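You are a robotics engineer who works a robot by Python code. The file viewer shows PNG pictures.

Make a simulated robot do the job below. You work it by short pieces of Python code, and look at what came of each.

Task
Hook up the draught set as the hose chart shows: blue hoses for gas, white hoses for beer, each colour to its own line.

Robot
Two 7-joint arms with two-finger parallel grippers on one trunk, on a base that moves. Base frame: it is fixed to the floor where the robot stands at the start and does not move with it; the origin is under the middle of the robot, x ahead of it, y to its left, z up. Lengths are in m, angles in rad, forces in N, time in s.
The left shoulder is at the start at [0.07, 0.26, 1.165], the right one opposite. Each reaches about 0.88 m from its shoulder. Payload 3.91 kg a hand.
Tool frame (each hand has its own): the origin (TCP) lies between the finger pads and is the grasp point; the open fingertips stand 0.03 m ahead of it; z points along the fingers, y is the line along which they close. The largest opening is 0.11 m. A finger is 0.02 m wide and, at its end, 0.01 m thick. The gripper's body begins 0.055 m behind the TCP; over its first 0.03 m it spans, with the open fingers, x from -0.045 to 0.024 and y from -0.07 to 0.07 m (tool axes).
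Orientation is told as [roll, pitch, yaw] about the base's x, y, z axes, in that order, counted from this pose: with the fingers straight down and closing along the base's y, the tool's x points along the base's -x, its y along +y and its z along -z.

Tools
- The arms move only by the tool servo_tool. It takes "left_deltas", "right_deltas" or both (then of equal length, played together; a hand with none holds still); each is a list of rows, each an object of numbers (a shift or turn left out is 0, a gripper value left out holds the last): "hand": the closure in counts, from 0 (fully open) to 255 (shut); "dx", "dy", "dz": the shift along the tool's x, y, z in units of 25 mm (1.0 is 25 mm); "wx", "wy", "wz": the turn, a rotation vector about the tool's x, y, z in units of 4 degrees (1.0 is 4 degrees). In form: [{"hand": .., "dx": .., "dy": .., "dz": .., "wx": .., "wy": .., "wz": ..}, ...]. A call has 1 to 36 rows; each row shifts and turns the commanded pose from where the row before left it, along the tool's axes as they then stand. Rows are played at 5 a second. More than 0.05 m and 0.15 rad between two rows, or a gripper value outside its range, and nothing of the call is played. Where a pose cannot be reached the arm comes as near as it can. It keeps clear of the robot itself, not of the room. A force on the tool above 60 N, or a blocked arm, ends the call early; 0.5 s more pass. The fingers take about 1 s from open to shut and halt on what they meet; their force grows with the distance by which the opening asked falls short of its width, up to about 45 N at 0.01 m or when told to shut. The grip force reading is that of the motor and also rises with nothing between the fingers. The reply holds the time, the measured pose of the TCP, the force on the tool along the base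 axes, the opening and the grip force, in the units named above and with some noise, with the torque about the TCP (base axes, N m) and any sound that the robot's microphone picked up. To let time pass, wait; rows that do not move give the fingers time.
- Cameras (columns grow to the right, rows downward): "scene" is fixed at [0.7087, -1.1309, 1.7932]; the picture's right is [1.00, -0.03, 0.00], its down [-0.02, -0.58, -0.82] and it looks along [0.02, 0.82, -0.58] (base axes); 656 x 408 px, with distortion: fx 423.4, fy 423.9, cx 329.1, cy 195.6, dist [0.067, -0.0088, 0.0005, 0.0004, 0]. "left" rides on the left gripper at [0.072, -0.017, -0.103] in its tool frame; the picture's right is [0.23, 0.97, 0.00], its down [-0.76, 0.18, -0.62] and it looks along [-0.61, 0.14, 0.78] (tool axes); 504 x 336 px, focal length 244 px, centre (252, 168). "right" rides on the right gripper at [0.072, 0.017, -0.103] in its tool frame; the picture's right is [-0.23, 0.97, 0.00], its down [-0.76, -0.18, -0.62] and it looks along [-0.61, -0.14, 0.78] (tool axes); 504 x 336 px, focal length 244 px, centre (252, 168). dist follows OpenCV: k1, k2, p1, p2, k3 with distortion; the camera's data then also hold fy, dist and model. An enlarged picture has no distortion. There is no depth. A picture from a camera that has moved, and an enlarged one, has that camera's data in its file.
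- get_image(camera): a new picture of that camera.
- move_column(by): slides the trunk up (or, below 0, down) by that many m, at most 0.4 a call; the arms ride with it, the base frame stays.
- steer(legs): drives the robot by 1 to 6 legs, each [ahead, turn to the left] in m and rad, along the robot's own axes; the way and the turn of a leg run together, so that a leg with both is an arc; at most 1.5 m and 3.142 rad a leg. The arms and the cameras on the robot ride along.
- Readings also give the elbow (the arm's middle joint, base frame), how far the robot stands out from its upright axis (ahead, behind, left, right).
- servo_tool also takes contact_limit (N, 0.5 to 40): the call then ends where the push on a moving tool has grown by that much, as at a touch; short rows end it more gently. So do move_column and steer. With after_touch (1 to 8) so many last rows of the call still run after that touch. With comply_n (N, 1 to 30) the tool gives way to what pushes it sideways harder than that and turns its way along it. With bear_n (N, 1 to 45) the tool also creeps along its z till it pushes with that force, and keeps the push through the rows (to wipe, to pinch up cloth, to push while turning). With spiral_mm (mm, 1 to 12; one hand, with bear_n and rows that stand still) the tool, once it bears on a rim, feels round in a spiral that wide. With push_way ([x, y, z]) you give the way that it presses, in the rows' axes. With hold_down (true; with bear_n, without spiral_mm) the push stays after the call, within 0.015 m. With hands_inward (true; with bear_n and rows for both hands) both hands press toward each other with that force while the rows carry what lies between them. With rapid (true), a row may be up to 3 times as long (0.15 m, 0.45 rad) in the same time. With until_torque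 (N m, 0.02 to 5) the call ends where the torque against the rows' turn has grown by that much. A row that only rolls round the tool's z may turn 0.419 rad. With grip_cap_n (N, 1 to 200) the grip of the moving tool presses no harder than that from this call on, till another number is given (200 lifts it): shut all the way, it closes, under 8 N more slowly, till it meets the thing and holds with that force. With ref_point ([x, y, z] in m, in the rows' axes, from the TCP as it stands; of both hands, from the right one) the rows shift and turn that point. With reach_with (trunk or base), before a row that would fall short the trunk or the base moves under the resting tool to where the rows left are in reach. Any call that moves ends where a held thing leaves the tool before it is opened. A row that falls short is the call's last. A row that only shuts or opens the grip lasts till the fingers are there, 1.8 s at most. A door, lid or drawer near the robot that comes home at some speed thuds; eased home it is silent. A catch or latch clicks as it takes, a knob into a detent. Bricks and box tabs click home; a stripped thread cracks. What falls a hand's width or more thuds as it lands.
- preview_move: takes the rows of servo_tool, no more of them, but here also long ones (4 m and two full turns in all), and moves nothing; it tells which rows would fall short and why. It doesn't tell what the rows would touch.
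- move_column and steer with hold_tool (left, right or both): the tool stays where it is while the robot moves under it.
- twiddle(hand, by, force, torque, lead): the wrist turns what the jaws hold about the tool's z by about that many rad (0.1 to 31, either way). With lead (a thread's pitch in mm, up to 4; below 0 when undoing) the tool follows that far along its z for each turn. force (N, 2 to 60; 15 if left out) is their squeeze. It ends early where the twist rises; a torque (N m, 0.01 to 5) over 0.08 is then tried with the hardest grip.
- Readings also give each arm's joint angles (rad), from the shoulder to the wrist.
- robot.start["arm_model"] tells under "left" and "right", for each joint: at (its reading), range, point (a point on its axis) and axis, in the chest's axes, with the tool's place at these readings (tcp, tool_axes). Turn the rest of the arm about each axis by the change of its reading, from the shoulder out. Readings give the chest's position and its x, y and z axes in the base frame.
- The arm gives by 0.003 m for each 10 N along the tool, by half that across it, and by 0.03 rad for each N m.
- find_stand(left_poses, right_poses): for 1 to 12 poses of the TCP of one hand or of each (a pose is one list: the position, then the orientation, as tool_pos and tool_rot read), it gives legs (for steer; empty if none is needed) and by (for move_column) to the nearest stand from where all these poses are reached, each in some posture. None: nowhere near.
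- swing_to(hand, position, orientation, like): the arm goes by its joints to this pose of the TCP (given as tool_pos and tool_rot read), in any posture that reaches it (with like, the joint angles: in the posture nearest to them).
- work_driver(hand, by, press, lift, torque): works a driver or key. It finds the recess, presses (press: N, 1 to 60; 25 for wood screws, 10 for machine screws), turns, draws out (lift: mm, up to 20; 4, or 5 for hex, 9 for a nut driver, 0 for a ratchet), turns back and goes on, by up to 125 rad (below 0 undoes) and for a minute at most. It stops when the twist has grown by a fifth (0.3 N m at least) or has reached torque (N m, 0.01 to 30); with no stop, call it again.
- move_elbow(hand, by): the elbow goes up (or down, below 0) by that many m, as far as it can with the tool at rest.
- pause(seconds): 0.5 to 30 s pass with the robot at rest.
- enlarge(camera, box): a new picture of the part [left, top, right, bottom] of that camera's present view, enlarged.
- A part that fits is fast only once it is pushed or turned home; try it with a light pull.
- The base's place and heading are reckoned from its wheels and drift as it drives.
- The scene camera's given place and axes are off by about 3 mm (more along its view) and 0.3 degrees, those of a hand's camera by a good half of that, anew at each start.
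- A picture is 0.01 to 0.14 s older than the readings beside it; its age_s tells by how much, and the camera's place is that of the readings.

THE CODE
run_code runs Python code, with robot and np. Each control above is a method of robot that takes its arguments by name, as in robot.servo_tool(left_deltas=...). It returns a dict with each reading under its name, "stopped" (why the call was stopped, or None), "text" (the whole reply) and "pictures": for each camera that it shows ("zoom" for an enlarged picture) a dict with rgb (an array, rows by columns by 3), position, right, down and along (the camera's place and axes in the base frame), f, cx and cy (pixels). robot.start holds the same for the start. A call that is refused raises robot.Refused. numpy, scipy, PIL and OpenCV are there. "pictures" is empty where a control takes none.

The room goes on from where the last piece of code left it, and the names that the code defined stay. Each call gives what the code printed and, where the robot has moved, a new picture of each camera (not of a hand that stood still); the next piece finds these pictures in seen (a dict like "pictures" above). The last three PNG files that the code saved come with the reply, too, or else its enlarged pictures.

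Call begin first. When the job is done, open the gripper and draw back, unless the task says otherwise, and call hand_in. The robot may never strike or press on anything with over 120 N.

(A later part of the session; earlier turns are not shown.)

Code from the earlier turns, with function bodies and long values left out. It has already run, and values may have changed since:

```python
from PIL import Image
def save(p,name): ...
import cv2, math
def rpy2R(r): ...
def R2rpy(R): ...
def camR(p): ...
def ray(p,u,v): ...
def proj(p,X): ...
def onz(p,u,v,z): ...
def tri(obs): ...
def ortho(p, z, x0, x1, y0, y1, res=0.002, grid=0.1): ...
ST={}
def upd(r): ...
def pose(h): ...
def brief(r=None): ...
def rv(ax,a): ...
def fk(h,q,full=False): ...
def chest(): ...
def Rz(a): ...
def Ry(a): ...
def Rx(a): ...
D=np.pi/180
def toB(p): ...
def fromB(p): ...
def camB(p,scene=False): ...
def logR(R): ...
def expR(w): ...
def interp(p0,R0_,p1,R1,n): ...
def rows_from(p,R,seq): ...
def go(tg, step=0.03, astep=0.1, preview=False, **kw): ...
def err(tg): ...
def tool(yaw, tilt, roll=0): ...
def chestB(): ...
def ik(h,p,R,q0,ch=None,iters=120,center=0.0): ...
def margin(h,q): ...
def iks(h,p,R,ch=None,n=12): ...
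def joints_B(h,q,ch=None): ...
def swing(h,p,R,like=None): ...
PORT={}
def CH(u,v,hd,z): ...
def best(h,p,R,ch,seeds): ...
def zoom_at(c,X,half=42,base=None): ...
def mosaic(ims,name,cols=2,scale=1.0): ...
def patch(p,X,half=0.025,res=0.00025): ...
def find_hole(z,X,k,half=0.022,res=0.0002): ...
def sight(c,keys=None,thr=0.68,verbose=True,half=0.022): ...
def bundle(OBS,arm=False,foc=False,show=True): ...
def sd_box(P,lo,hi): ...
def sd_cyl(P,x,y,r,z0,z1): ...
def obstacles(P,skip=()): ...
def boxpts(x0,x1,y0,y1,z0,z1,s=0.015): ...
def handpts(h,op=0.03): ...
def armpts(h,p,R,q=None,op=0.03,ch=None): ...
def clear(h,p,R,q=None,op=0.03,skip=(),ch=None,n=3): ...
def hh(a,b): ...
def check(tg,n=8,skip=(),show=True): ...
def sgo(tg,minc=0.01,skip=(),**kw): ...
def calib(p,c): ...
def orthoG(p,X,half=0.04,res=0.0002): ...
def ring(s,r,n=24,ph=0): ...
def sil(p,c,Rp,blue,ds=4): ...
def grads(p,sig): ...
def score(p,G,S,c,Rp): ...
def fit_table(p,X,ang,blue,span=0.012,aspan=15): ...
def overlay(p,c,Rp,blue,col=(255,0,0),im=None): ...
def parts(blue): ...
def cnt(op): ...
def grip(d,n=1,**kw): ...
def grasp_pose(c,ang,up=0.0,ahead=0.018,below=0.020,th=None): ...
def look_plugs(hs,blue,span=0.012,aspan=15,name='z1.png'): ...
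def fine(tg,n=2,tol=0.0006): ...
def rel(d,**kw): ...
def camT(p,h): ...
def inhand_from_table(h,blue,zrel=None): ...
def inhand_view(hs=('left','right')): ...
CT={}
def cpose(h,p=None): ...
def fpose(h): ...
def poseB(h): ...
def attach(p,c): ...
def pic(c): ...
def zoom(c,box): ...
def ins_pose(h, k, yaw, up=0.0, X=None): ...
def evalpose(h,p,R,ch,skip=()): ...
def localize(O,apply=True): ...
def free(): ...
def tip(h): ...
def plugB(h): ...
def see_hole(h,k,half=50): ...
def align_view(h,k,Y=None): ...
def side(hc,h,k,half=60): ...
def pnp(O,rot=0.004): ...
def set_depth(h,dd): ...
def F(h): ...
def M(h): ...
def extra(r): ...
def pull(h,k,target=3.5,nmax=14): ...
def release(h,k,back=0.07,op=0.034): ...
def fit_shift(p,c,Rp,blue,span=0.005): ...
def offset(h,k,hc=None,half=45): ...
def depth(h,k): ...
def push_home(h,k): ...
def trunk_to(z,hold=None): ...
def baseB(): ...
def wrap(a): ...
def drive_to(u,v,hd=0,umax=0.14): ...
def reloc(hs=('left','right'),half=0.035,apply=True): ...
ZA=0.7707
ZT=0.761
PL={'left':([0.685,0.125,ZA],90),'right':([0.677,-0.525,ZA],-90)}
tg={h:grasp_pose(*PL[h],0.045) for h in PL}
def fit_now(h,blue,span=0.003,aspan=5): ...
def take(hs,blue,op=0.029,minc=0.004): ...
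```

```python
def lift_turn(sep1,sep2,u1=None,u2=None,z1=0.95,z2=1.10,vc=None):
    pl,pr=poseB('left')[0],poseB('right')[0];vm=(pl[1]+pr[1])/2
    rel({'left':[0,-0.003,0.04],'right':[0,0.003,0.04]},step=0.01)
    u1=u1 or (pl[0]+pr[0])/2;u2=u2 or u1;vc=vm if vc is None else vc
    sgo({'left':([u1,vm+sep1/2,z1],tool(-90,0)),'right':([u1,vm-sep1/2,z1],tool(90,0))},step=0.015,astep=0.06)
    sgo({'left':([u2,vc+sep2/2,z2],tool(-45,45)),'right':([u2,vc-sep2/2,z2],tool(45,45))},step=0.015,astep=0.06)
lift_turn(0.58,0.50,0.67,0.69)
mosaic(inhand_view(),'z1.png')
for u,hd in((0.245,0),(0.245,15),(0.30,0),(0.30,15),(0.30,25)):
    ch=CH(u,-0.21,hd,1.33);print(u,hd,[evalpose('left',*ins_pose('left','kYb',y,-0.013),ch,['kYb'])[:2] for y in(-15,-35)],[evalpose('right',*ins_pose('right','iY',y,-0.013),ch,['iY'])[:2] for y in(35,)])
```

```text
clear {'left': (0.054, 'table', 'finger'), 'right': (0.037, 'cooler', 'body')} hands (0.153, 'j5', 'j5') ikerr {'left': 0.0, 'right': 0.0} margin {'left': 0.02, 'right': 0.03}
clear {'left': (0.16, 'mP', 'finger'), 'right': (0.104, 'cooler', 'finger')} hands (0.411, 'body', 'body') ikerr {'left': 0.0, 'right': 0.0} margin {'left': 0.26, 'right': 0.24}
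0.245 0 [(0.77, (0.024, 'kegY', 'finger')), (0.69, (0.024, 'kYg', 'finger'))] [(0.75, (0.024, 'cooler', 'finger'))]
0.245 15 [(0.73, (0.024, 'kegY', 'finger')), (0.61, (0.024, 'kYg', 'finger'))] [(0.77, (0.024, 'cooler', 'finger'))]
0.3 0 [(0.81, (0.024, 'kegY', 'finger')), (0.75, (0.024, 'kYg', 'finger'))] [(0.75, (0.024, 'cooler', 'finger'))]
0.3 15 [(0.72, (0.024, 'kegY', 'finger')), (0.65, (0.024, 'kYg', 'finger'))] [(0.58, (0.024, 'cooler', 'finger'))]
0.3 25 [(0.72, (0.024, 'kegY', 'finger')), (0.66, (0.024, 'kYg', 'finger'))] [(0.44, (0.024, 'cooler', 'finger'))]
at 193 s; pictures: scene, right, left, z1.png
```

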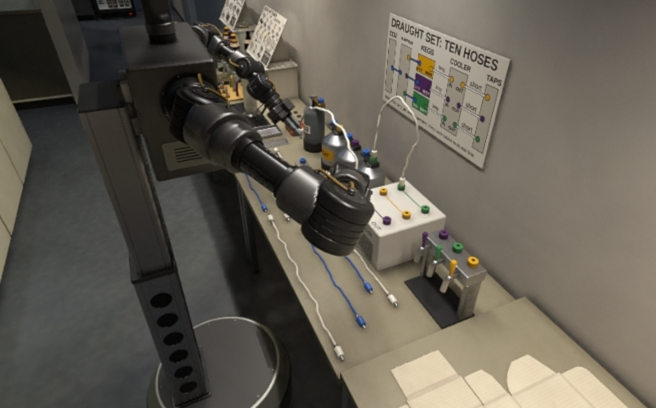

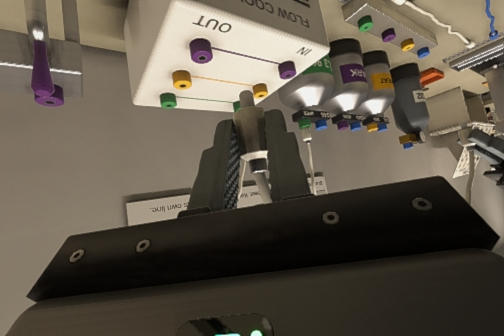

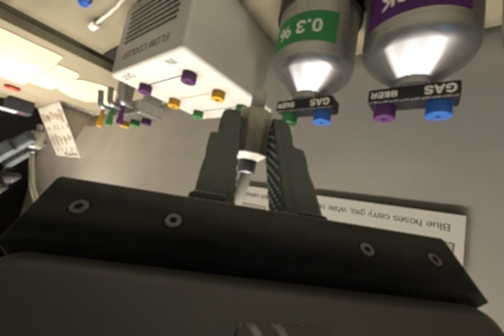

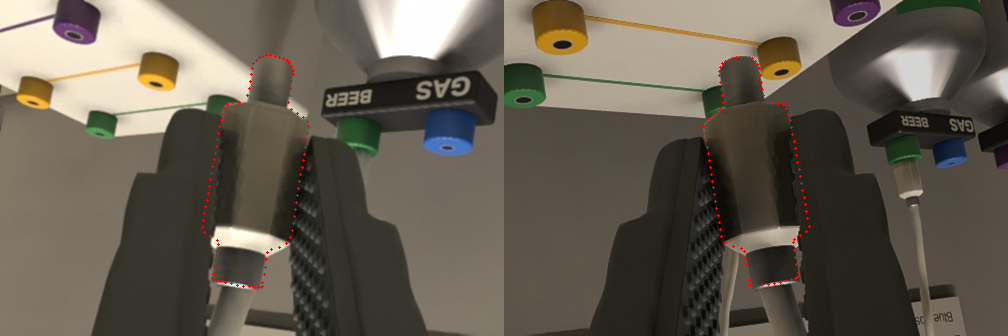

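```python
sgo({'left':([0.75,0.16,1.10],tool(-40,45)),'right':([0.75,-0.19,1.10],tool(40,45))},step=0.015,astep=0.06)
trunk_to(1.34,'both');reloc()
save(zoom('scene',[240,50,470,250]),'z1.png')
```

```text
clear {'left': (0.188, 'kPg', 'finger'), 'right': (0.149, 'iP', 'finger')} hands (0.252, 'body', 'body') ikerr {'left': 0.0, 'right': 0.0} margin {'left': 0.29, 'right': 0.23}
left kYg(-3.5,-0.1) kYb(-1.2,0.5) kPg(-1.3,0.8) kPb(-1.2,1.0) iP(1.3,-0.3) iY(0.7,0.1) oY(2.1,-1.7) oG(1.4,-0.1) tY(0.5,6.5)
right kYg(-3.1,-6.3) kYb(-0.6,-0.5) kPg(-0.5,-0.0) kPb(-0.3,0.1) iY(1.8,1.1)
localize shift mm [-0.5 -0.3  0.3] deg -0.16 res mm [1.  0.2 0.3 0.3 0.4 0.4 0.9 0.5 0.8 1.6 0.2 0.2 0.2 1.1]
at 200 s; pictures: scene, right, left, z1.png
```

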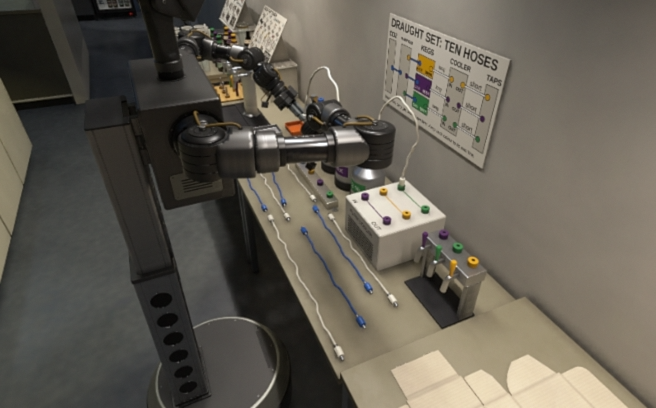

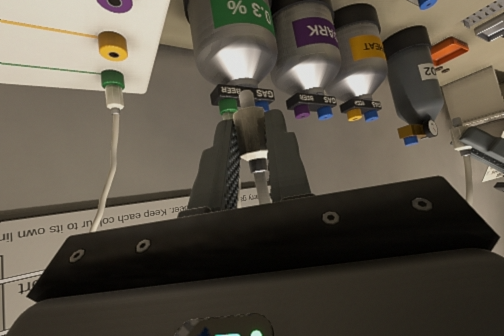

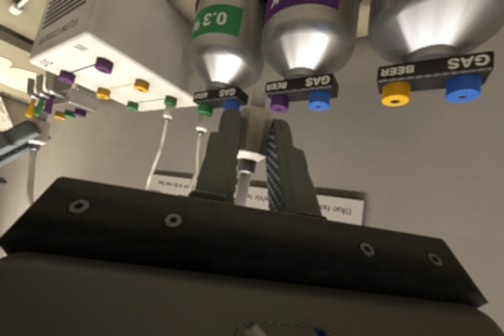

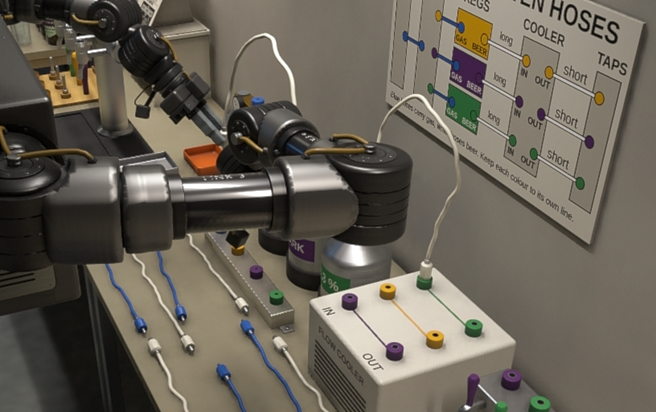

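```python
tg={'left':ins_pose('left','kYb',-35,0.06),'right':ins_pose('right','iY',45,0.105,X=PORT['iY']+[-0.03,0.03,0])}
sgo(tg,step=0.015,astep=0.06)
def approach(h,k,yaw,hc=None,other=None):
    tg={h:ins_pose(h,k,yaw,0.025)}
    if other: tg.update(other)
    sgo(tg,step=0.01,astep=0.06,skip=[k]);upd(robot.pause(seconds=0.5))
    o,hz,s,ims=offset(h,k,hc)
    if s<0.7 or np.abs(o).max()>0.008: mosaic(ims,'z1.png');raise RuntimeError('hole not seen well')
    rel({h:[-o[0],-o[1],0.008-hz]},step=0.005);upd(robot.pause(seconds=0.5))
    o,hz,s,ims=offset(h,k,hc)
    if s>0.6 and np.abs(o).max()<0.004: rel({h:[-o[0]*0.7,-o[1]*0.7,0]})
    return ims
ims=approach('left','kYb',-35,'right')
mosaic(ims,'z1.png')
save(zoom('scene',[260,50,490,250]),'z2.png')
```

```text
clear {'left': (0.076, 'co2', 'body'), 'right': (0.102, 'iG', 'finger')} hands (0.262, 'body', 'body') ikerr {'left': 0.0, 'right': 0.0} margin {'left': 0.51, 'right': 0.46}
clear {'left': (0.048, 'kYg', 'finger')} hands (0.354, 'body', 'body') ikerr {'left': 0.0} margin {'left': 0.78}
left kYb own lat -0.8 dep 0.6 (s 0.95, hole-map [0.1 1. ]); side 1.5 (plug shift [ 2.9 -0.2  0.9] s 0.25, hole s 0.94) -> offset [ 1.  -1.4] height 24.4
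left kYb own lat -0.4 dep -0.8 (s 0.91, hole-map [0.7 1.1]); side 0.6 (plug shift [ 2.8 -0.7  0.9] s 0.32, hole s 0.90) -> offset [ 0.2 -0.5] height 8.2
at 208 s; pictures: scene, right, left, z1.png, z2.png
```

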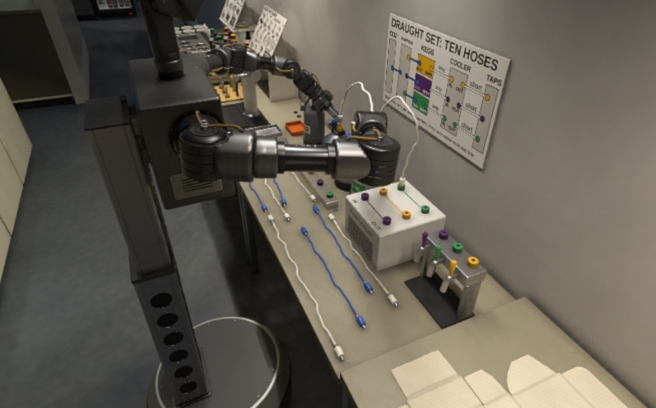

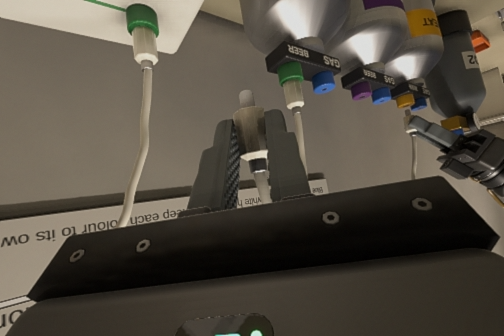

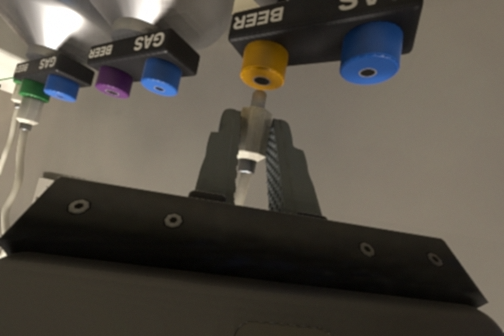

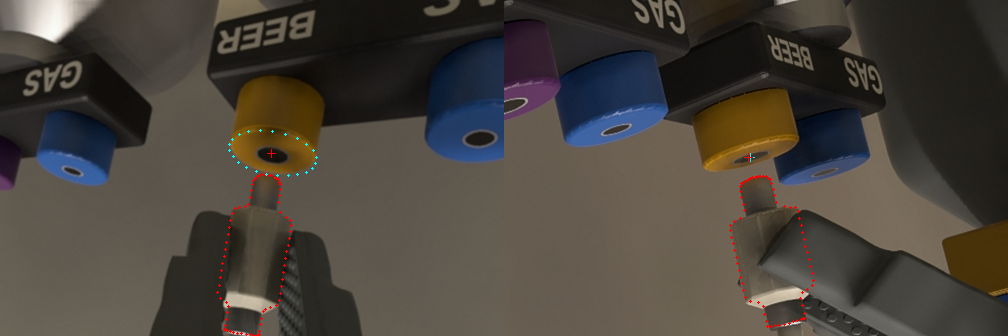

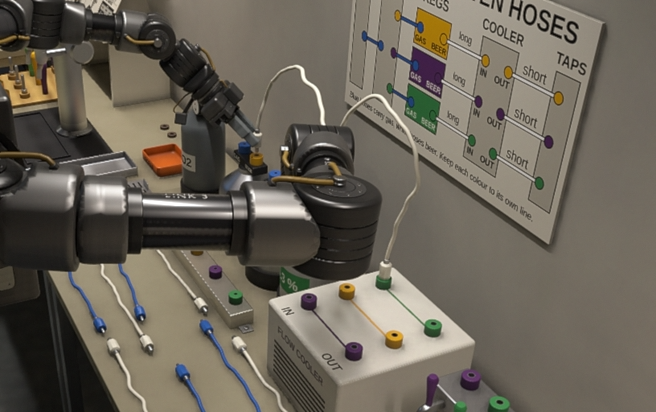

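```python
def seat(h,k,back=0.07):
    if not push_home(h,k): raise RuntimeError('not seated')
    if not pull(h,k): raise RuntimeError('did not hold')
    im=align_view(h,k);release(h,k,back);return im
a=seat('left','kYb')
ims=approach('right','iY',45,'left')
mosaic([a]+ims,'z1.png',cols=3,scale=0.8)
```

```text
STOPPED stopped in row 13 (left hand): the force on the tool changed by as much as was asked; the commanded pose now lies on the row's line, as far along as the tool got
touch at -6.9 [ 0.2 -0.9  0.5] None
push [(-6.5, 3.9), (-7.3, 6.9), (-7.6, 7.7), (-8.1, 11.0), (-9.0, 13.3), (-12.9, 10.7)] heard snap F [-3.1  2.7 10.7]
pull (depth mm, Fz) [(-12.0, 6.0), (-12.2, 0.7), (-12.3, -0.9), (-12.9, -3.8)] mean F [-3.1 -0.8 -4.4]
released; F [-0.1 -0.6  0.2] op 0.0337
F [ 0.8 -0.2 -0.3]
clear {'right': (0.042, 'iG', 'finger')} hands (0.381, 'body', 'body') ikerr {'right': 0.0} margin {'right': 0.76}
right iY own lat 0.1 dep -1.5 (s 0.92, hole-map [0.  1.1]) -> offset [-1.2 -0.9] height 24.9
right iY own lat 0.1 dep -0.2 (s 0.89, hole-map [1.6 2. ]) -> offset [-0.2 -0. ] height 8.2
at 229 s; pictures: scene, right, left, z1.png
```

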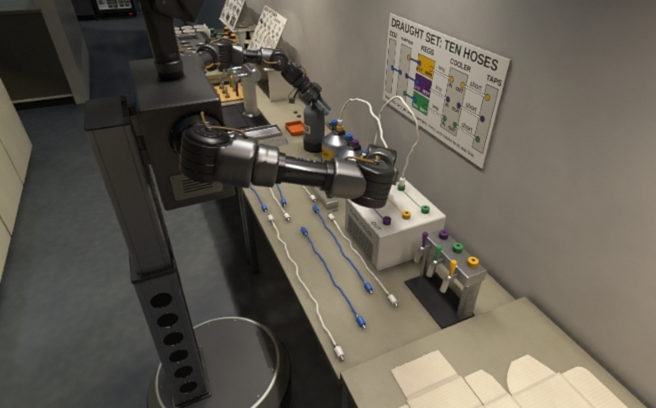

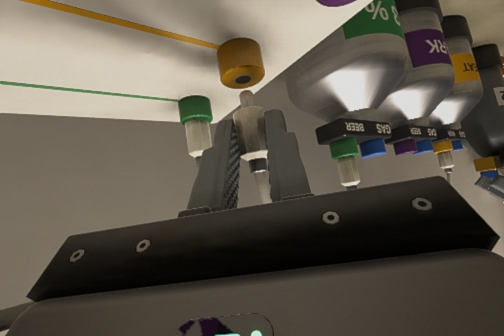

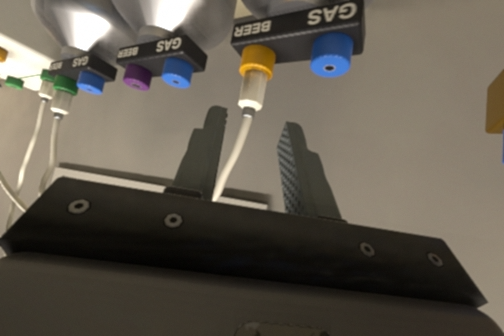

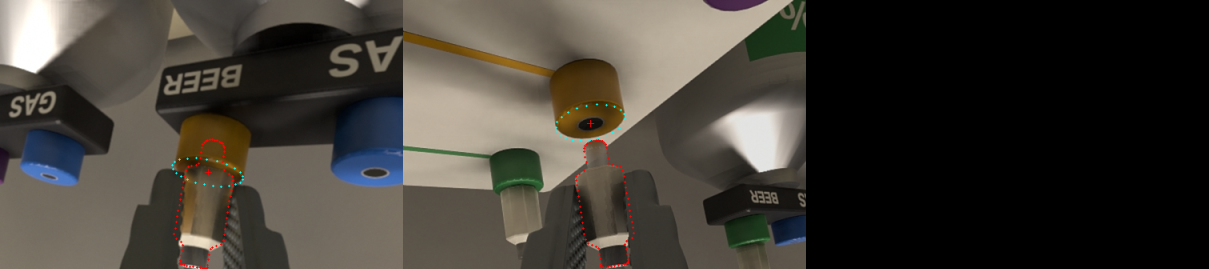

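```python
a=seat('right','iY')
sgo({'left':([0.75,0.22,1.06],tool(-35,40)),'right':([0.75,-0.40,1.05],tool(40,40))})
trunk_to(1.43)
mosaic([a],'z2.png',cols=1,scale=0.8)
save(zoom('scene',[280,70,500,250]),'z1.png')
```

```text
STOPPED stopped in row 9 (right hand): the force on the tool changed by as much as was asked; the commanded pose now lies on the row's line, as far along as the tool got
touch at 1.2 [-0.1 -0.9  0.2] None
ON THE RIM
Traceback (most recent call last):
  File "code55", line 2, in <module>
    a=seat('right','iY')
  File "code54", line 3, in seat
    if not push_home(h,k): raise RuntimeError('not seated')
                           ^^^^^^^^^^^^^^^^^^^^^^^^^^^^^^^^
RuntimeError: not seated
at 231 s; pictures: scene, right
```

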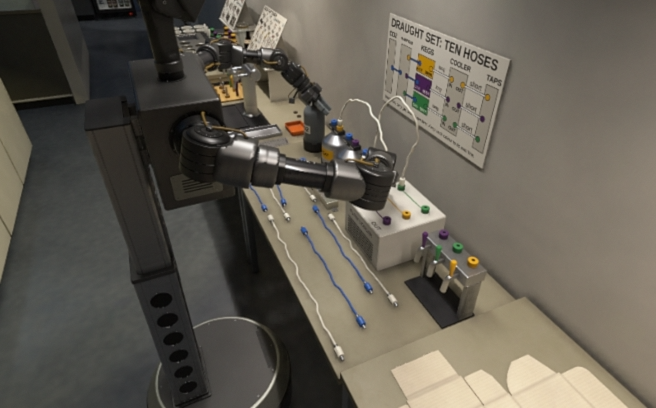

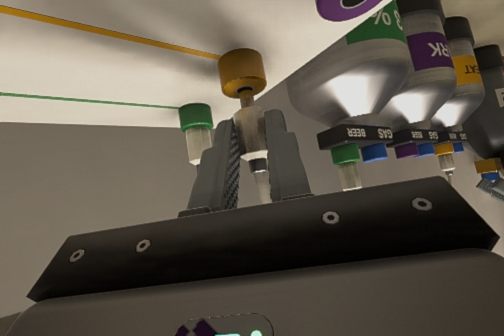

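```python
z_=zoom('right',[205,62,289,118]);save(z_,'z1.png')
Y,s=find_hole(z_,PORT['iY'],'iY',0.016);print(Y-PORT['iY'],s,(tip('right')-Y)*1000)
```

```text
[0.001  0.0026 0.    ] 0.7136926054954529 [0.868  0.8421 1.2051]
at 231 s; pictures: z1.png
```

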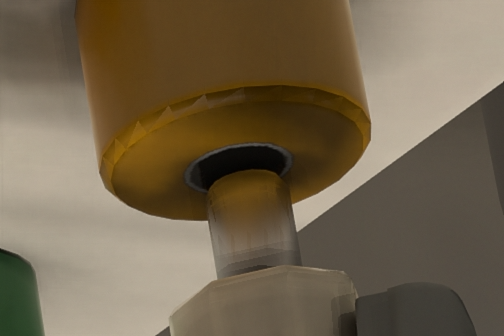

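```python
def los(h,k):
    t,R=poseB(h);d=(PORT[k]-(t+R@CT[h][0]))[:2];d/=np.linalg.norm(d);return np.r_[d,0],np.array([-d[1],d[0],0])
d,l=los('right','iY')
rel({'right':[0,0,0.002]});rel({'right':-0.0023*d-0.0005*l})
a=seat('right','iY')
sgo({'left':([0.75,0.22,1.06],tool(-35,40)),'right':([0.75,-0.40,1.05],tool(40,40))})
trunk_to(1.43)
mosaic([a],'z2.png',cols=1,scale=0.8)
save(zoom('scene',[280,70,500,250]),'z1.png')
```

```text
STOPPED stopped in row 4 (right hand): the force on the tool changed by as much as was asked; the commanded pose now lies on the row's line, as far along as the tool got
touch at -0.9 [-0.1 -0.5 -0.7] None
ON THE RIM
Traceback (most recent call last):
  File "code57", line 6, in <module>
    a=seat('right','iY')
  File "code54", line 3, in seat
    if not push_home(h,k): raise RuntimeError('not seated')
                           ^^^^^^^^^^^^^^^^^^^^^^^^^^^^^^^^
RuntimeError: not seated
at 234 s; pictures: scene, right
```

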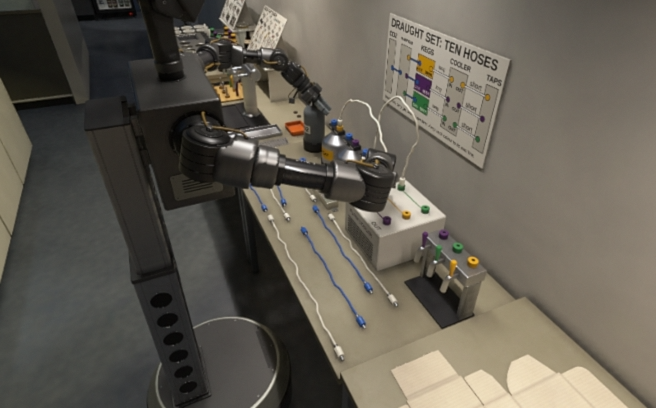

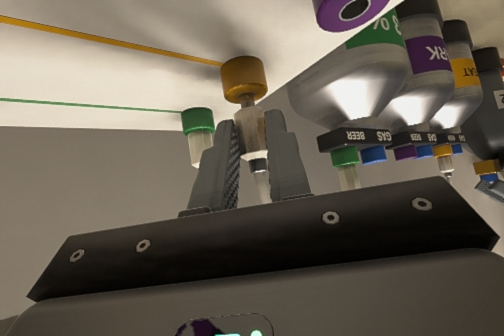

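```python
z_=zoom('right',[205,62,289,118]);save(z_,'z1.png')
```

```text
at 234 s; pictures: z1.png
```

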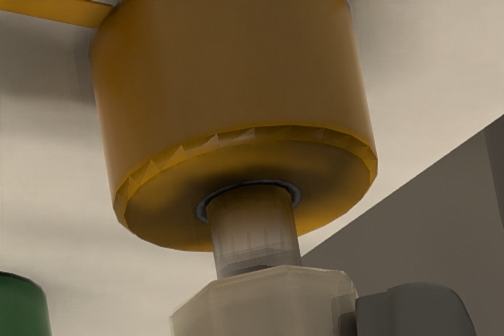

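```python
for i in range(5):
    r=rel({'right':[0,0,-0.0015]},step=0.001);print(depth('right','iY'),F('right'),M('right'),r.get('heard'))
    if F('right')[2]>10: break
save(zoom('right',[205,62,289,118]),'z1.png')
```

```text
-1.8 [-3.   0.5  1.2] [-0.02  0.11  0.02] None
-1.9 [-2.6 -0.9  1.7] [0.   0.12 0.06] None
-2.8 [-2.4 -1.4  3.2] [-0.05  0.12  0.03] None
-3.3 [-1.5 -0.3  4.1] [0.05 0.05 0.02] None
-4.8 [-2.7 -0.1  3.7] [0.03 0.06 0.03] None
at 236 s; pictures: scene, right, z1.png
```

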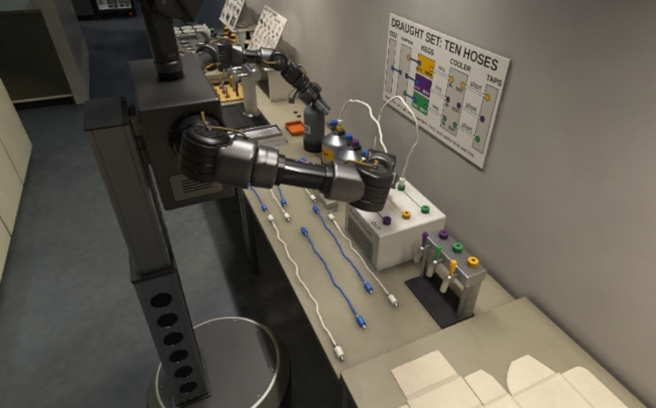

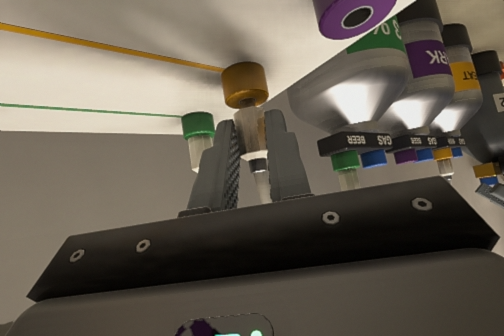

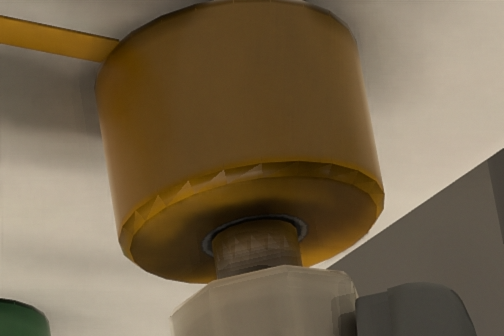

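```python
def push_home(h,k):
    snap=None
    if depth(h,k)>-1:
        r=rel({h:[0,0,-(depth(h,k)/1000+0.010)]},step=0.0015,contact_limit=6);print('touch at',depth(h,k),F(h));snap=r.get('heard')
    log=[]
    for i in range(16):
        if snap: break
        f=F(h);lat=np.where(np.abs(f[:2])>1.2,f[:2]/7000,0)
        r=rel({h:np.r_[np.clip(lat,-0.0007,0.0007),-0.002]},step=0.001);log.append((depth(h,k),float(F(h)[2])));snap=r.get('heard')
        if F(h)[2]>9 and depth(h,k)>-3 and not snap:
            print('ON THE RIM',log,F(h));rel({h:[0,0,F(h)[2]/2500]});return False
        if F(h)[2]>24: break
    print('push',log,'heard',snap,'F',F(h));return bool(snap)
a=seat('right','iY')
sgo({'left':([0.75,0.22,1.06],tool(-35,40)),'right':([0.75,-0.40,1.05],tool(40,40))})
trunk_to(1.43)
mosaic([a],'z2.png',cols=1,scale=0.8)
save(zoom('scene',[280,70,500,250]),'z1.png')
```

```text
push [(-6.3, 5.7), (-5.9, 9.0), (-7.2, 9.4), (-7.5, 11.9), (-11.4, 10.7)] heard snap F [-1.1 -0.8 10.7]
pull (depth mm, Fz) [(-11.0, 3.2), (-11.9, 0.2), (-11.4, -3.1)] mean F [-0.2  1.1 -4.4]
released; F [0.5 0.2 0.4] op 0.0338
F [-0.2  0.4  0.1]
clear {'left': (0.041, 'kYb', 'finger'), 'right': (0.051, 'iY', 'finger')} hands (0.453, 'body', 'body') ikerr {'left': 0.0, 'right': 0.0} margin {'left': 0.56, 'right': 0.33}
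at 251 s; pictures: scene, right, left, z2.png, z1.png
```

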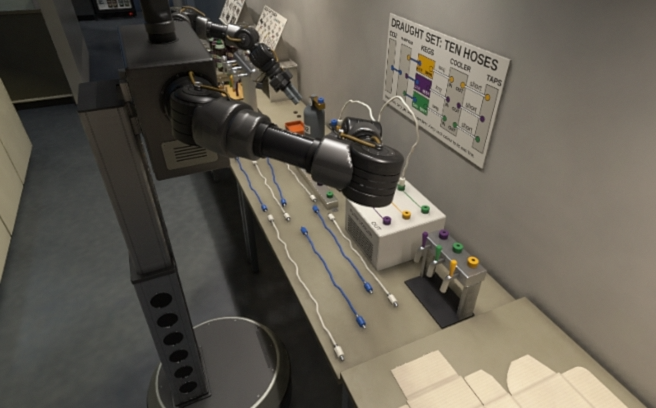

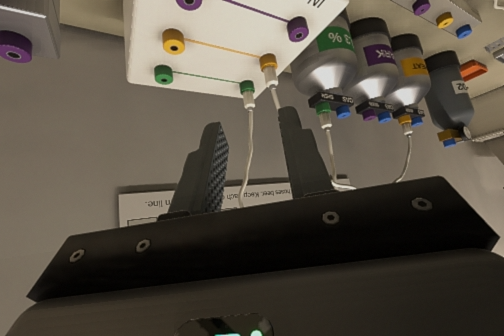

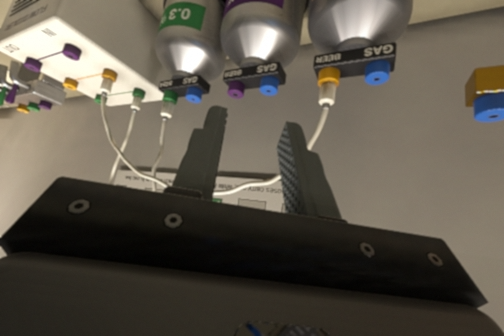

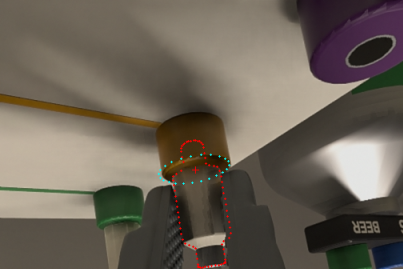

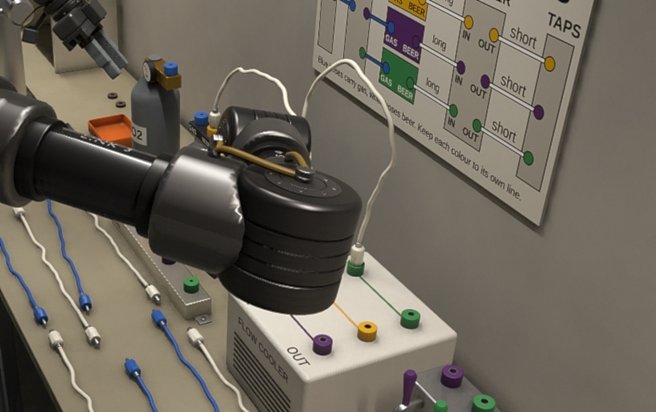

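```python
sgo({'left':([0.70,-0.06,0.98],tool(-70,10)),'right':([0.68,-0.56,0.98],tool(20,10))})
upd(robot.pause(seconds=0.5))
zr=zoom('right',[100,0,400,200]);ss=zoom('scene',[360,220,490,330]);mosaic([zr,ss],'z1.png')
```

```text
clear {'left': (0.136, 'cooler', 'finger'), 'right': (0.124, 'cooler', 'finger')} hands (0.368, 'body', 'body') ikerr {'left': 0.0, 'right': 0.0} margin {'left': 0.37, 'right': 0.33}
at 255 s; pictures: scene, right, left, z1.png
```

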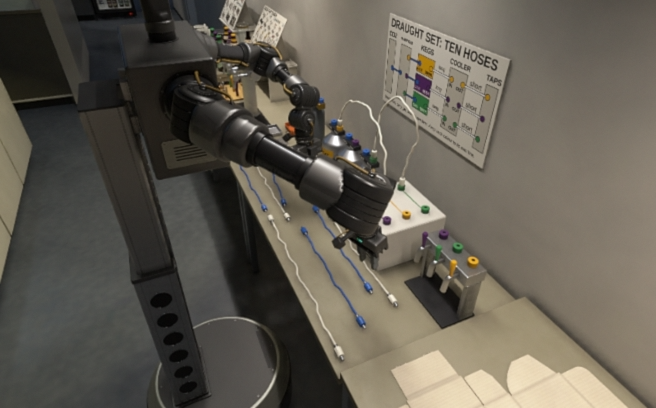

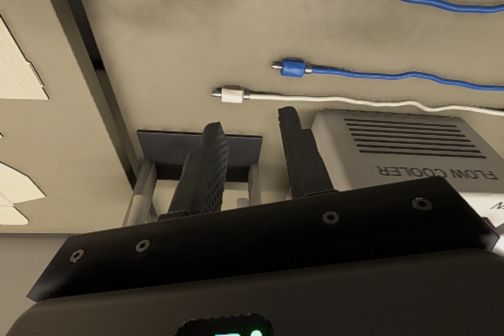

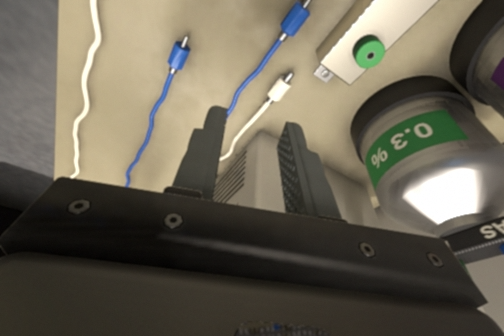

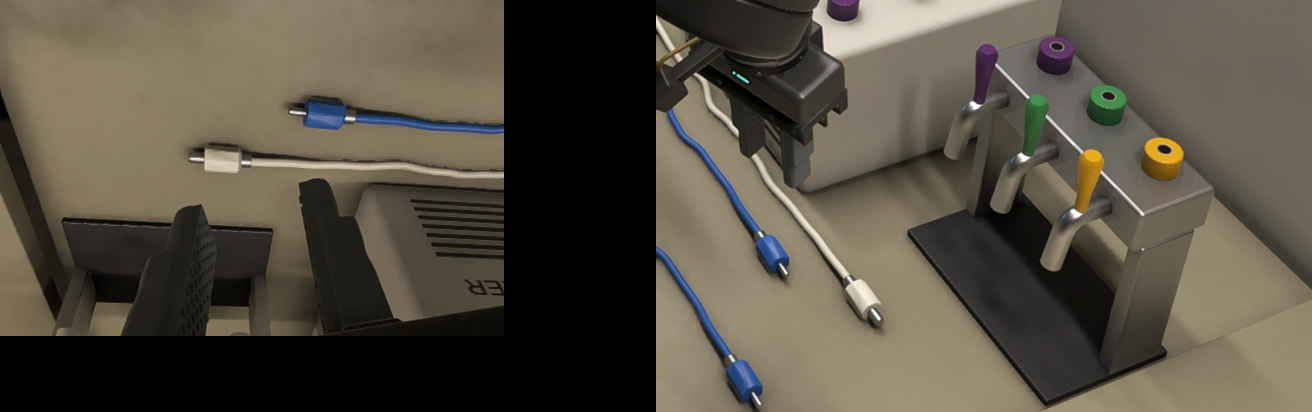

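```python
def onv(p,u,v,V):
    o,d=ray(p,u,v);return o+d*(V-o[1])/d[1]
print('spout ends',onv(ss,953-656,152,-0.548),onv(ss,1000-656,206,-0.613),onv(ss,1050-656,262,-0.678))
print('plate',onz(ss,908-656,232,0.765),onz(zr,272,229,0.765),'cooler corner',onz(ss,805-656,193,ZT),onz(zr,368,184,ZT))
pl=pic('left');print('cooler left corner',onz(pl,262,132,ZT),'bracket',onz(pl,323,74,ZT))
HP={}
for n,h,X,a,b in(('H8R','right',[0.7275,-0.494],-90,1),('H10R','right',[0.773,-0.57],-90,0),('H8L','left',[0.733,-0.045],90,1),('H10L','left',[0.769,-0.115],90,0),('H9L','left',[0.641,-0.15],90,1)):
    z_=zoom_at(h,np.r_[X,ZA],half=50);c,an,s=fit_table(z_,X,a,b,0.015);HP[n]=(c,an);print(n,c,round(an,1),round(s,2))
for n,X,a,b in(('H9R',[0.645,-0.605],-90,1),('H6R',[0.546,-0.67],-90,0),('H6L',[0.548,-0.025],90,0),('H5L',[0.52,0.505],90,1),('H5R',[0.544,0.05],-90,1),('H3L',[0.6036,0.4124],90,0),('H3R',[0.612,-0.036],-90,0)):
    z_=zoom_at('scene',np.r_[X,ZA],half=55);c,an,s=fit_table(z_,X,a,b,0.018);HP[n]=(c,an);print(n,c,round(an,1),round(s,2))
Image.fromarray(np.zeros((4,4,3),np.uint8)).save('z1.png')
```

```text
spout ends [ 0.8597 -0.548   0.8854] [ 0.8611 -0.613   0.8838] [ 0.8612 -0.678   0.8852]
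plate [ 0.8515 -0.5157  0.765 ] [ 0.8485 -0.5154  0.765 ] cooler corner [ 0.7942 -0.4349  0.761 ] [ 0.7922 -0.4358  0.761 ]
cooler left corner [ 0.7956 -0.1942  0.761 ] bracket [ 0.8047 -0.0696  0.761 ]
H8R [ 0.7278 -0.4944  0.7707] -90.4 0.52
H10R [ 0.7729 -0.5683  0.7707] -89.1 0.52
H8L [ 0.7305 -0.0404  0.7707] 89.8 0.38
H10L [ 0.7673 -0.114   0.7707] 90.8 0.46
H9L [ 0.6404 -0.1483  0.7707] 90.7 0.45
H9R [ 0.6455 -0.6039  0.7707] -90.1 0.55
H6R [ 0.5444 -0.6717  0.7707] -90.1 0.47
H6L [ 0.5469 -0.0324  0.7707] 82.3 0.36
H5L [0.5167 0.4841 0.7707] 99.7 0.17
H5R [0.5431 0.048  0.7707] -89.0 0.49
H3L [0.6001 0.4091 0.7707] 79.8 0.26
H3R [ 0.6088 -0.0456  0.7707] -95.1 0.45
at 255 s; pictures: none, as the robot has not moved
```

```python
_ob=obstacles
def obstacles(P,skip=()):
    o=_ob(P,skip)
    o['cooler']=sd_box(P,[0.791,-0.438,ZT],[1.05,-0.188,0.919]);o['spouts']=sd_box(P,[0.852,-0.69,0.88],[0.92,-0.535,0.93]);o['man']=sd_box(P,[0.784,-0.055,ZT],[0.823,0.325,0.795])
    return o
def vgrasp(c,ang,up=0.0,lean=0):
    # upright grip, camera on the side of heading ang
    R=tool(ang+180,lean);return np.array([c[0],c[1],ZT+0.0015+up])-R@np.array([0,0,0.03])+[0,0,0.01*abs(np.sin(lean*D))],R
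trunk_to(1.37,'both')
sgo({'left':vgrasp([0.75,0.03],90,0.09)});upd(robot.pause(seconds=0.5))
z_=zoom_at('left',[0.752,0.03,ZA],half=80);c,an,s=fit_table(z_,[0.752,0.03],-90,0,0.015);HP['H1R']=(c,an);print(c,an,s)
o=ortho(z_,0.795,c[0]-0.04,c[0]+0.08,c[1]-0.06,c[1]+0.06,0.0004,0.02)
mosaic([overlay(z_,c,Rz(an*D),0),o],'z1.png')
```

```text
clear {'left': (0.049, 'mG', 'finger')} hands (0.38, 'body', 'body') ikerr {'left': 0.0} margin {'left': 0.27}
[0.7496 0.0347 0.7707] -88.2739442722966 0.46391660000265933
at 259 s; pictures: scene, left, z1.png
```

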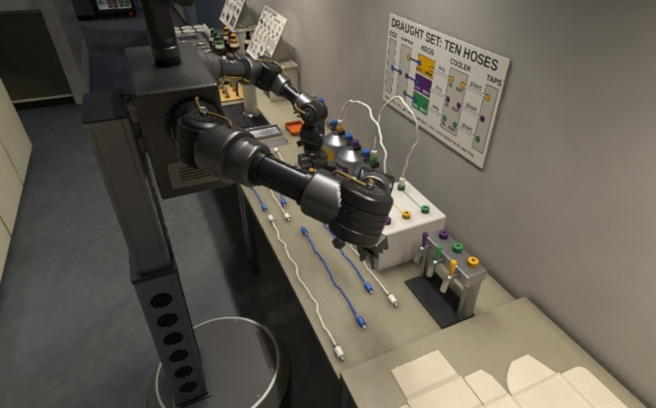

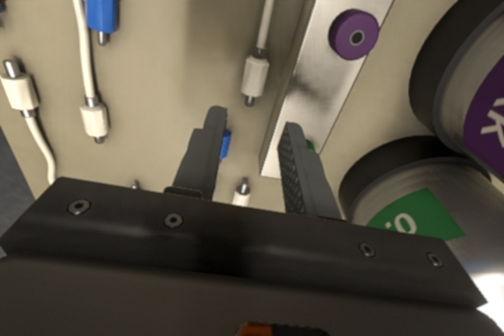

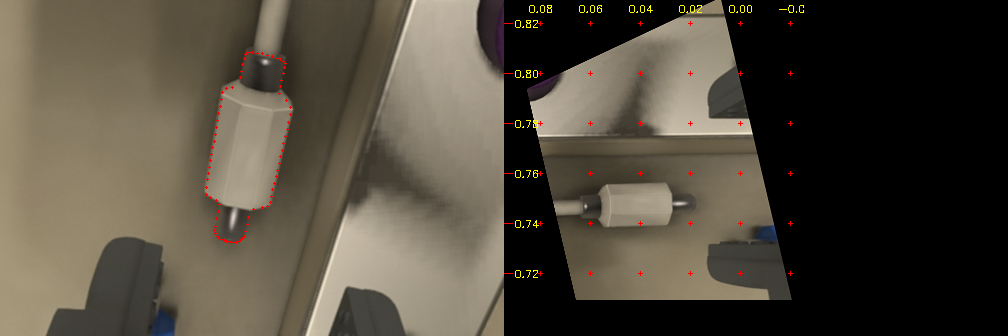

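```python
_ob2=obstacles
def obstacles(P,skip=()):
    o=_ob2(P,skip);o['man']=sd_box(P,[0.775,-0.055,ZT],[0.83,0.325,0.795]);return o
def pinch_pose(c,ang,camdir,up=0.0,lean=8,back=0.027,side=0):
    a=np.array([np.cos(ang*D),np.sin(ang*D),0]);hd=ang if abs(wrap(ang-camdir))<90 else ang+180
    R=Ry(-lean*D)@tool(hd+180,side);X=np.array(c)-a*back;X[2]=ZT+0.0035+up+0.01*abs(np.sin(side*D))
    return X-R@np.array([0,0,0.03]),R
grip({'left':0.018})
c,an=HP['H1R'];t=pinch_pose(c,an,90,0.03);print(clear('left',*pinch_pose(c,an,90),None,0.018,n=4))
sgo({'left':t},minc=0.002)
r=go({'left':pinch_pose(c,an,90)},step=0.003,contact_limit=3);err({'left':pinch_pose(c,an,90)})
save(zoom('left',[172,70,332,190]),'z1.png')
```

```text
[(0.001, 'table', 'finger'), (0.006, 'man', 'finger'), (0.023, 'mP', 'finger'), (0.048, 'mG', 'body')]
clear {'left': (0.008, 'man', 'finger')} hands (0.464, 'wrist', 'body') ikerr {'left': 0.0} margin {'left': 0.39}
STOPPED stopped in row 11 (left hand): the force on the tool changed by as much as was asked; the commanded pose now lies on the row's line, as far along as the tool got
left err mm [-0.9  0.3 -1.6] deg [ 0.12 -0.05  0.08] F [ 0.5 -0.2  0.3] q [1.093, 0.515, -1.934, 1.339, -0.789, -0.372, 0.801]
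at 264 s; pictures: scene, left, z1.png
```

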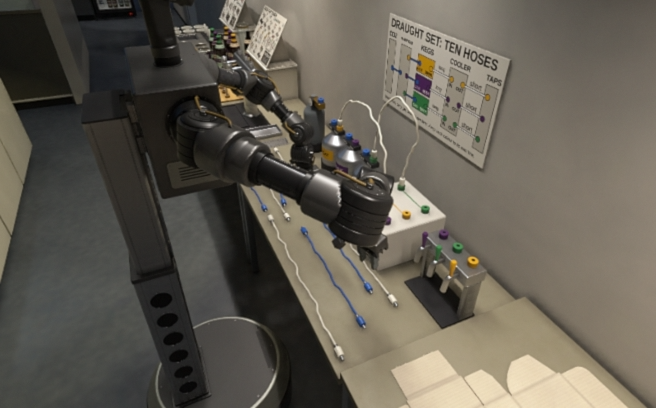

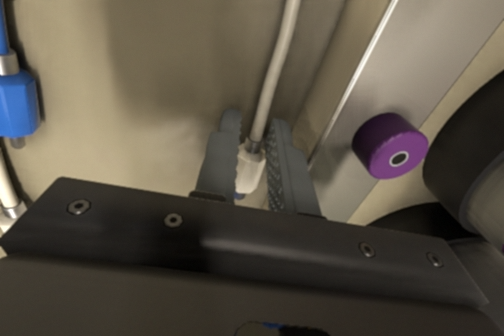

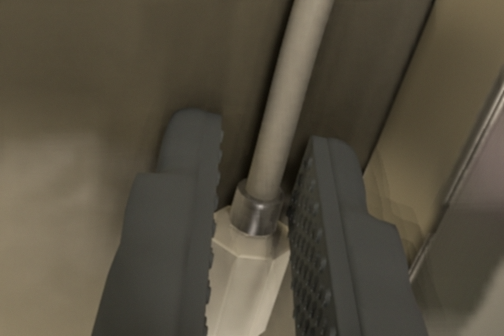

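```python
rel({'left':[0,0,0.0015]})
grip({'left':0},grip_cap_n=10);print(ST['left_opening'],ST['left_gripper_force'])
p,R=poseB('left')
go({'left':(p+[-0.055,0.002,0.001],Rz(-5*D)@R)},step=0.006,contact_limit=6);print(F('left'))
grip({'left':0.02},grip_cap_n=200);rel({'left':[0,0,0.09]},step=0.012);upd(robot.pause(seconds=0.5))
z_=zoom_at('left',[0.695,0.036,ZA],half=80);c,an,s=fit_table(z_,[0.695,0.036],-95,0,0.015);HP['H1R']=(c,an);print(c,an,s)
mosaic([overlay(z_,c,Rz(an*D),0)],'z1.png',cols=1,scale=0.7)
```

```text
0.0096 11.5
[ 0.2  0.3 -0.2]
[0.6894 0.037  0.7707] -95.66498328102098 0.3202034860400534
at 272 s; pictures: scene, left, z1.png
```

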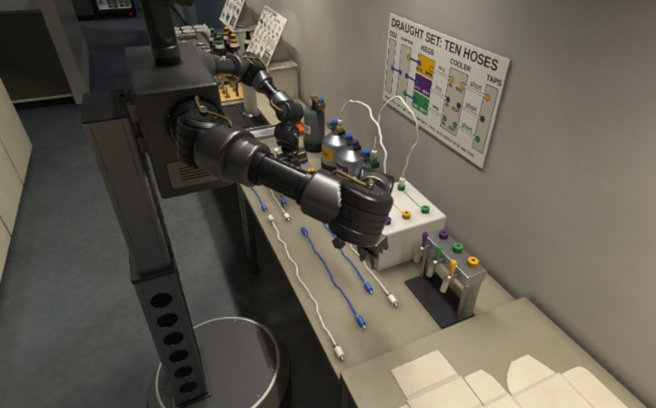

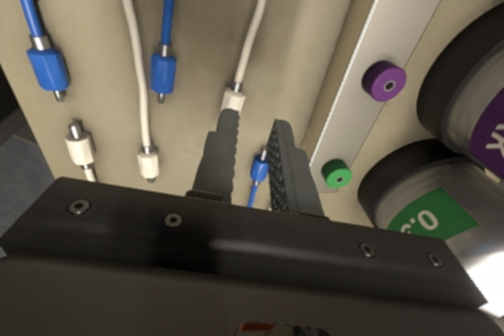

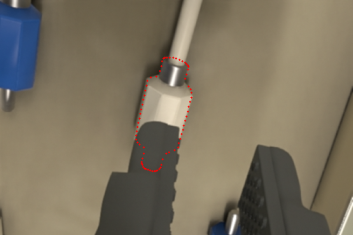

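```python
def shift_hose(nl,nr,blue,dv,lift,lean=12,tow=0):
    PL['left']=HP[nl];PL['right']=HP[nr];hs=('left','right')
    def vg(h,up):
        c,an=PL[h];R=Ry(-tow*D)@tool(an+180,lean);return np.array([c[0],c[1],ZT+0.003+up+0.01*np.sin(lean*D)])-R@np.array([0,0,0.03]),R
    grip({h:0.028 for h in hs})
    sgo({h:vg(h,0.13) for h in hs});sgo({h:vg(h,0.035) for h in hs},minc=0.004);upd(robot.pause(seconds=0.5))
    for h in hs:
        old=PL[h];s=fit_now(h,blue,0.005,5);print(h,PL[h],round(s,2))
        if s<0.3: PL[h]=old
    tg={h:vg(h,0) for h in hs};print({h:clear(h,*tg[h],None,0.028) for h in hs})
    r=go(tg,step=0.004,contact_limit=4);err(tg)
    if max(poseB(h)[0][2]-tg[h][0][2] for h in hs)>0.003: raise RuntimeError('stopped high')
    grip({h:0 for h in hs},grip_cap_n=20);print(ST['left_opening'],ST['right_opening'])
    rel({'left':[0,-0.002,lift],'right':[0,0.002,lift]},step=0.01)
    rel({h:[dv[0],dv[1],0] for h in hs},step=0.012)
    rel({'left':[0,0.002,-lift+0.0005],'right':[0,-0.002,-lift+0.0005]},step=0.005,contact_limit=4)
    grip({h:0.028 for h in hs},grip_cap_n=200);rel({h:[0,0,0.05] for h in hs},step=0.012);upd(robot.pause(seconds=0.5))
    for h in hs: PL[h]=(PL[h][0]+[dv[0],dv[1],0],PL[h][1])
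    look_plugs(hs,blue,0.006,10);HP[nl]=PL['left'];HP[nr]=PL['right']
shift_hose('H8L','H8R',1,(-0.04,-0.04),0.012)
```

```text
clear {'left': (0.086, 'mG', 'finger'), 'right': (0.061, 'cooler', 'finger')} hands (0.401, 'body', 'body') ikerr {'left': 0.0, 'right': 0.0} margin {'left': 0.43, 'right': 0.43}
clear {'left': (0.021, 'man', 'finger'), 'right': (0.03, 'cooler', 'body')} hands (0.401, 'body', 'body') ikerr {'left': 0.0, 'right': 0.0} margin {'left': 0.44, 'right': 0.56}
left (array([ 0.7313, -0.0381,  0.7707]), np.float64(89.7829775862593)) 0.57
right (array([ 0.7292, -0.4945,  0.7707]), np.float64(-90.18512388102108)) 0.54
{'left': [(0.003, 'table', 'finger'), (0.014, 'man', 'finger'), (0.03, 'mG', 'finger')], 'right': [(0.003, 'table', 'finger'), (0.03, 'cooler', 'body'), (0.053, 'spouts', 'body')]}
left err mm [ 0.7 -0.7  0. ] deg [ 0.2  -0.01  0.36] F [-0.3  0.3 -0.1] q [1.065, 0.401, -1.859, 1.26, -0.808, -0.155, 0.798]
right err mm [1.  1.  0.1] deg [0.02 0.16 0.08] F [ 0.   0.5 -0.8] q [1.11, 0.621, -1.976, 1.281, -0.695, -0.012, 0.665]
0.0182 0.0179
left [ 0.6908 -0.0795  0.7707] 89.8 0.51
right [ 0.6906 -0.5348  0.7707] -89.9 0.54
at 288 s; pictures: scene, right, left, z1.png
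```

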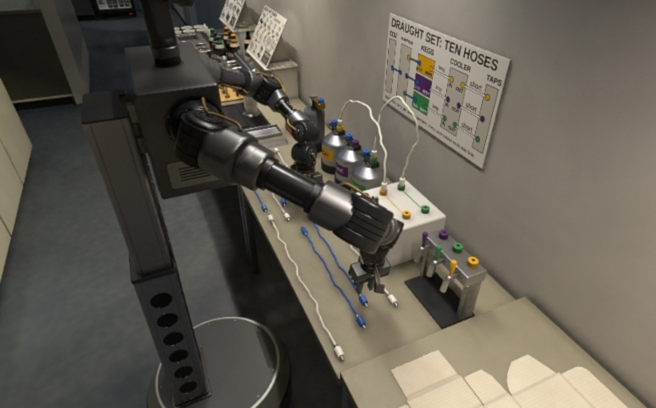

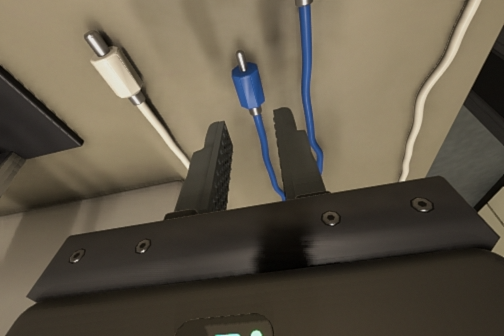

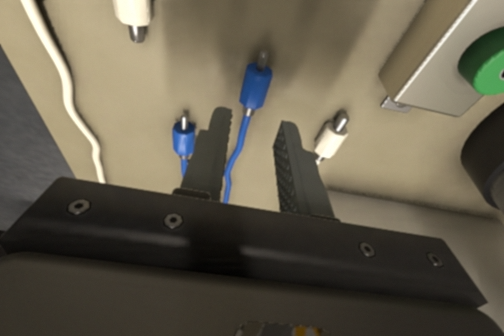

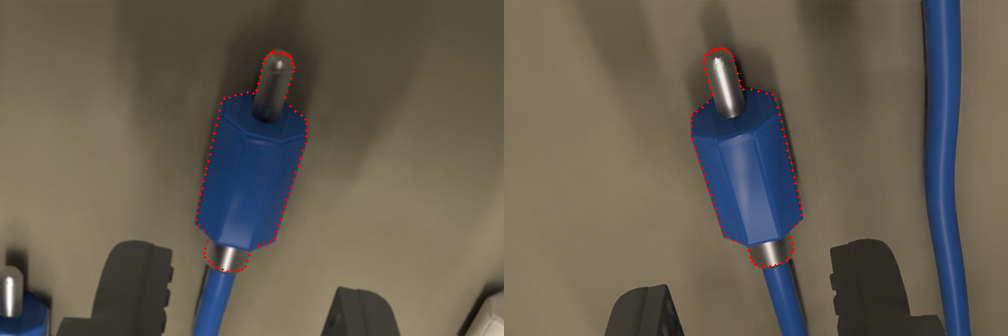

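```python
shift_hose('H10L','H10R',0,(-0.173,-0.02),0.085,lean=10,tow=3)
```

```text
clear {'left': (0.061, 'man', 'finger'), 'right': (0.029, 'handles', 'body')} hands (0.395, 'body', 'body') ikerr {'left': 0.0, 'right': 0.0} margin {'left': 0.4, 'right': 0.57}
clear {'left': (0.037, 'table', 'finger'), 'right': (0.013, 'spouts', 'body')} hands (0.395, 'body', 'body') ikerr {'left': 0.0, 'right': 0.0} margin {'left': 0.41, 'right': 0.57}
left (array([ 0.769 , -0.1128,  0.7707]), np.float64(91.45661074608972)) 0.51
right (array([ 0.7751, -0.5685,  0.7707]), np.float64(-89.3168146902679)) 0.52
{'left': [(0.002, 'table', 'finger'), (0.041, 'man', 'finger'), (0.046, 'cooler', 'body')], 'right': [(0.002, 'table', 'finger'), (0.012, 'spouts', 'body'), (0.028, 'handles', 'body')]}
left err mm [-1.4  1.  -0.2] deg [ 0.12  0.06 -0.11] F [0.3 0.8 0.3] q [1.082, 0.188, -1.878, 1.072, -0.824, -0.169, 0.867]
right err mm [0.5 0.1 2. ] deg [-0.22 -0.19  0.22] F [ 0.5 -0.3 -0.1] q [1.133, 0.642, -2.002, 1.077, -0.668, 0.113, 0.501]
0.0181 0.0181
left [ 0.5947 -0.1314  0.7707] 91.4 0.56
right [ 0.6016 -0.5876  0.7707] -89.3 0.52
at 307 s; pictures: scene, right, left, z1.png
```

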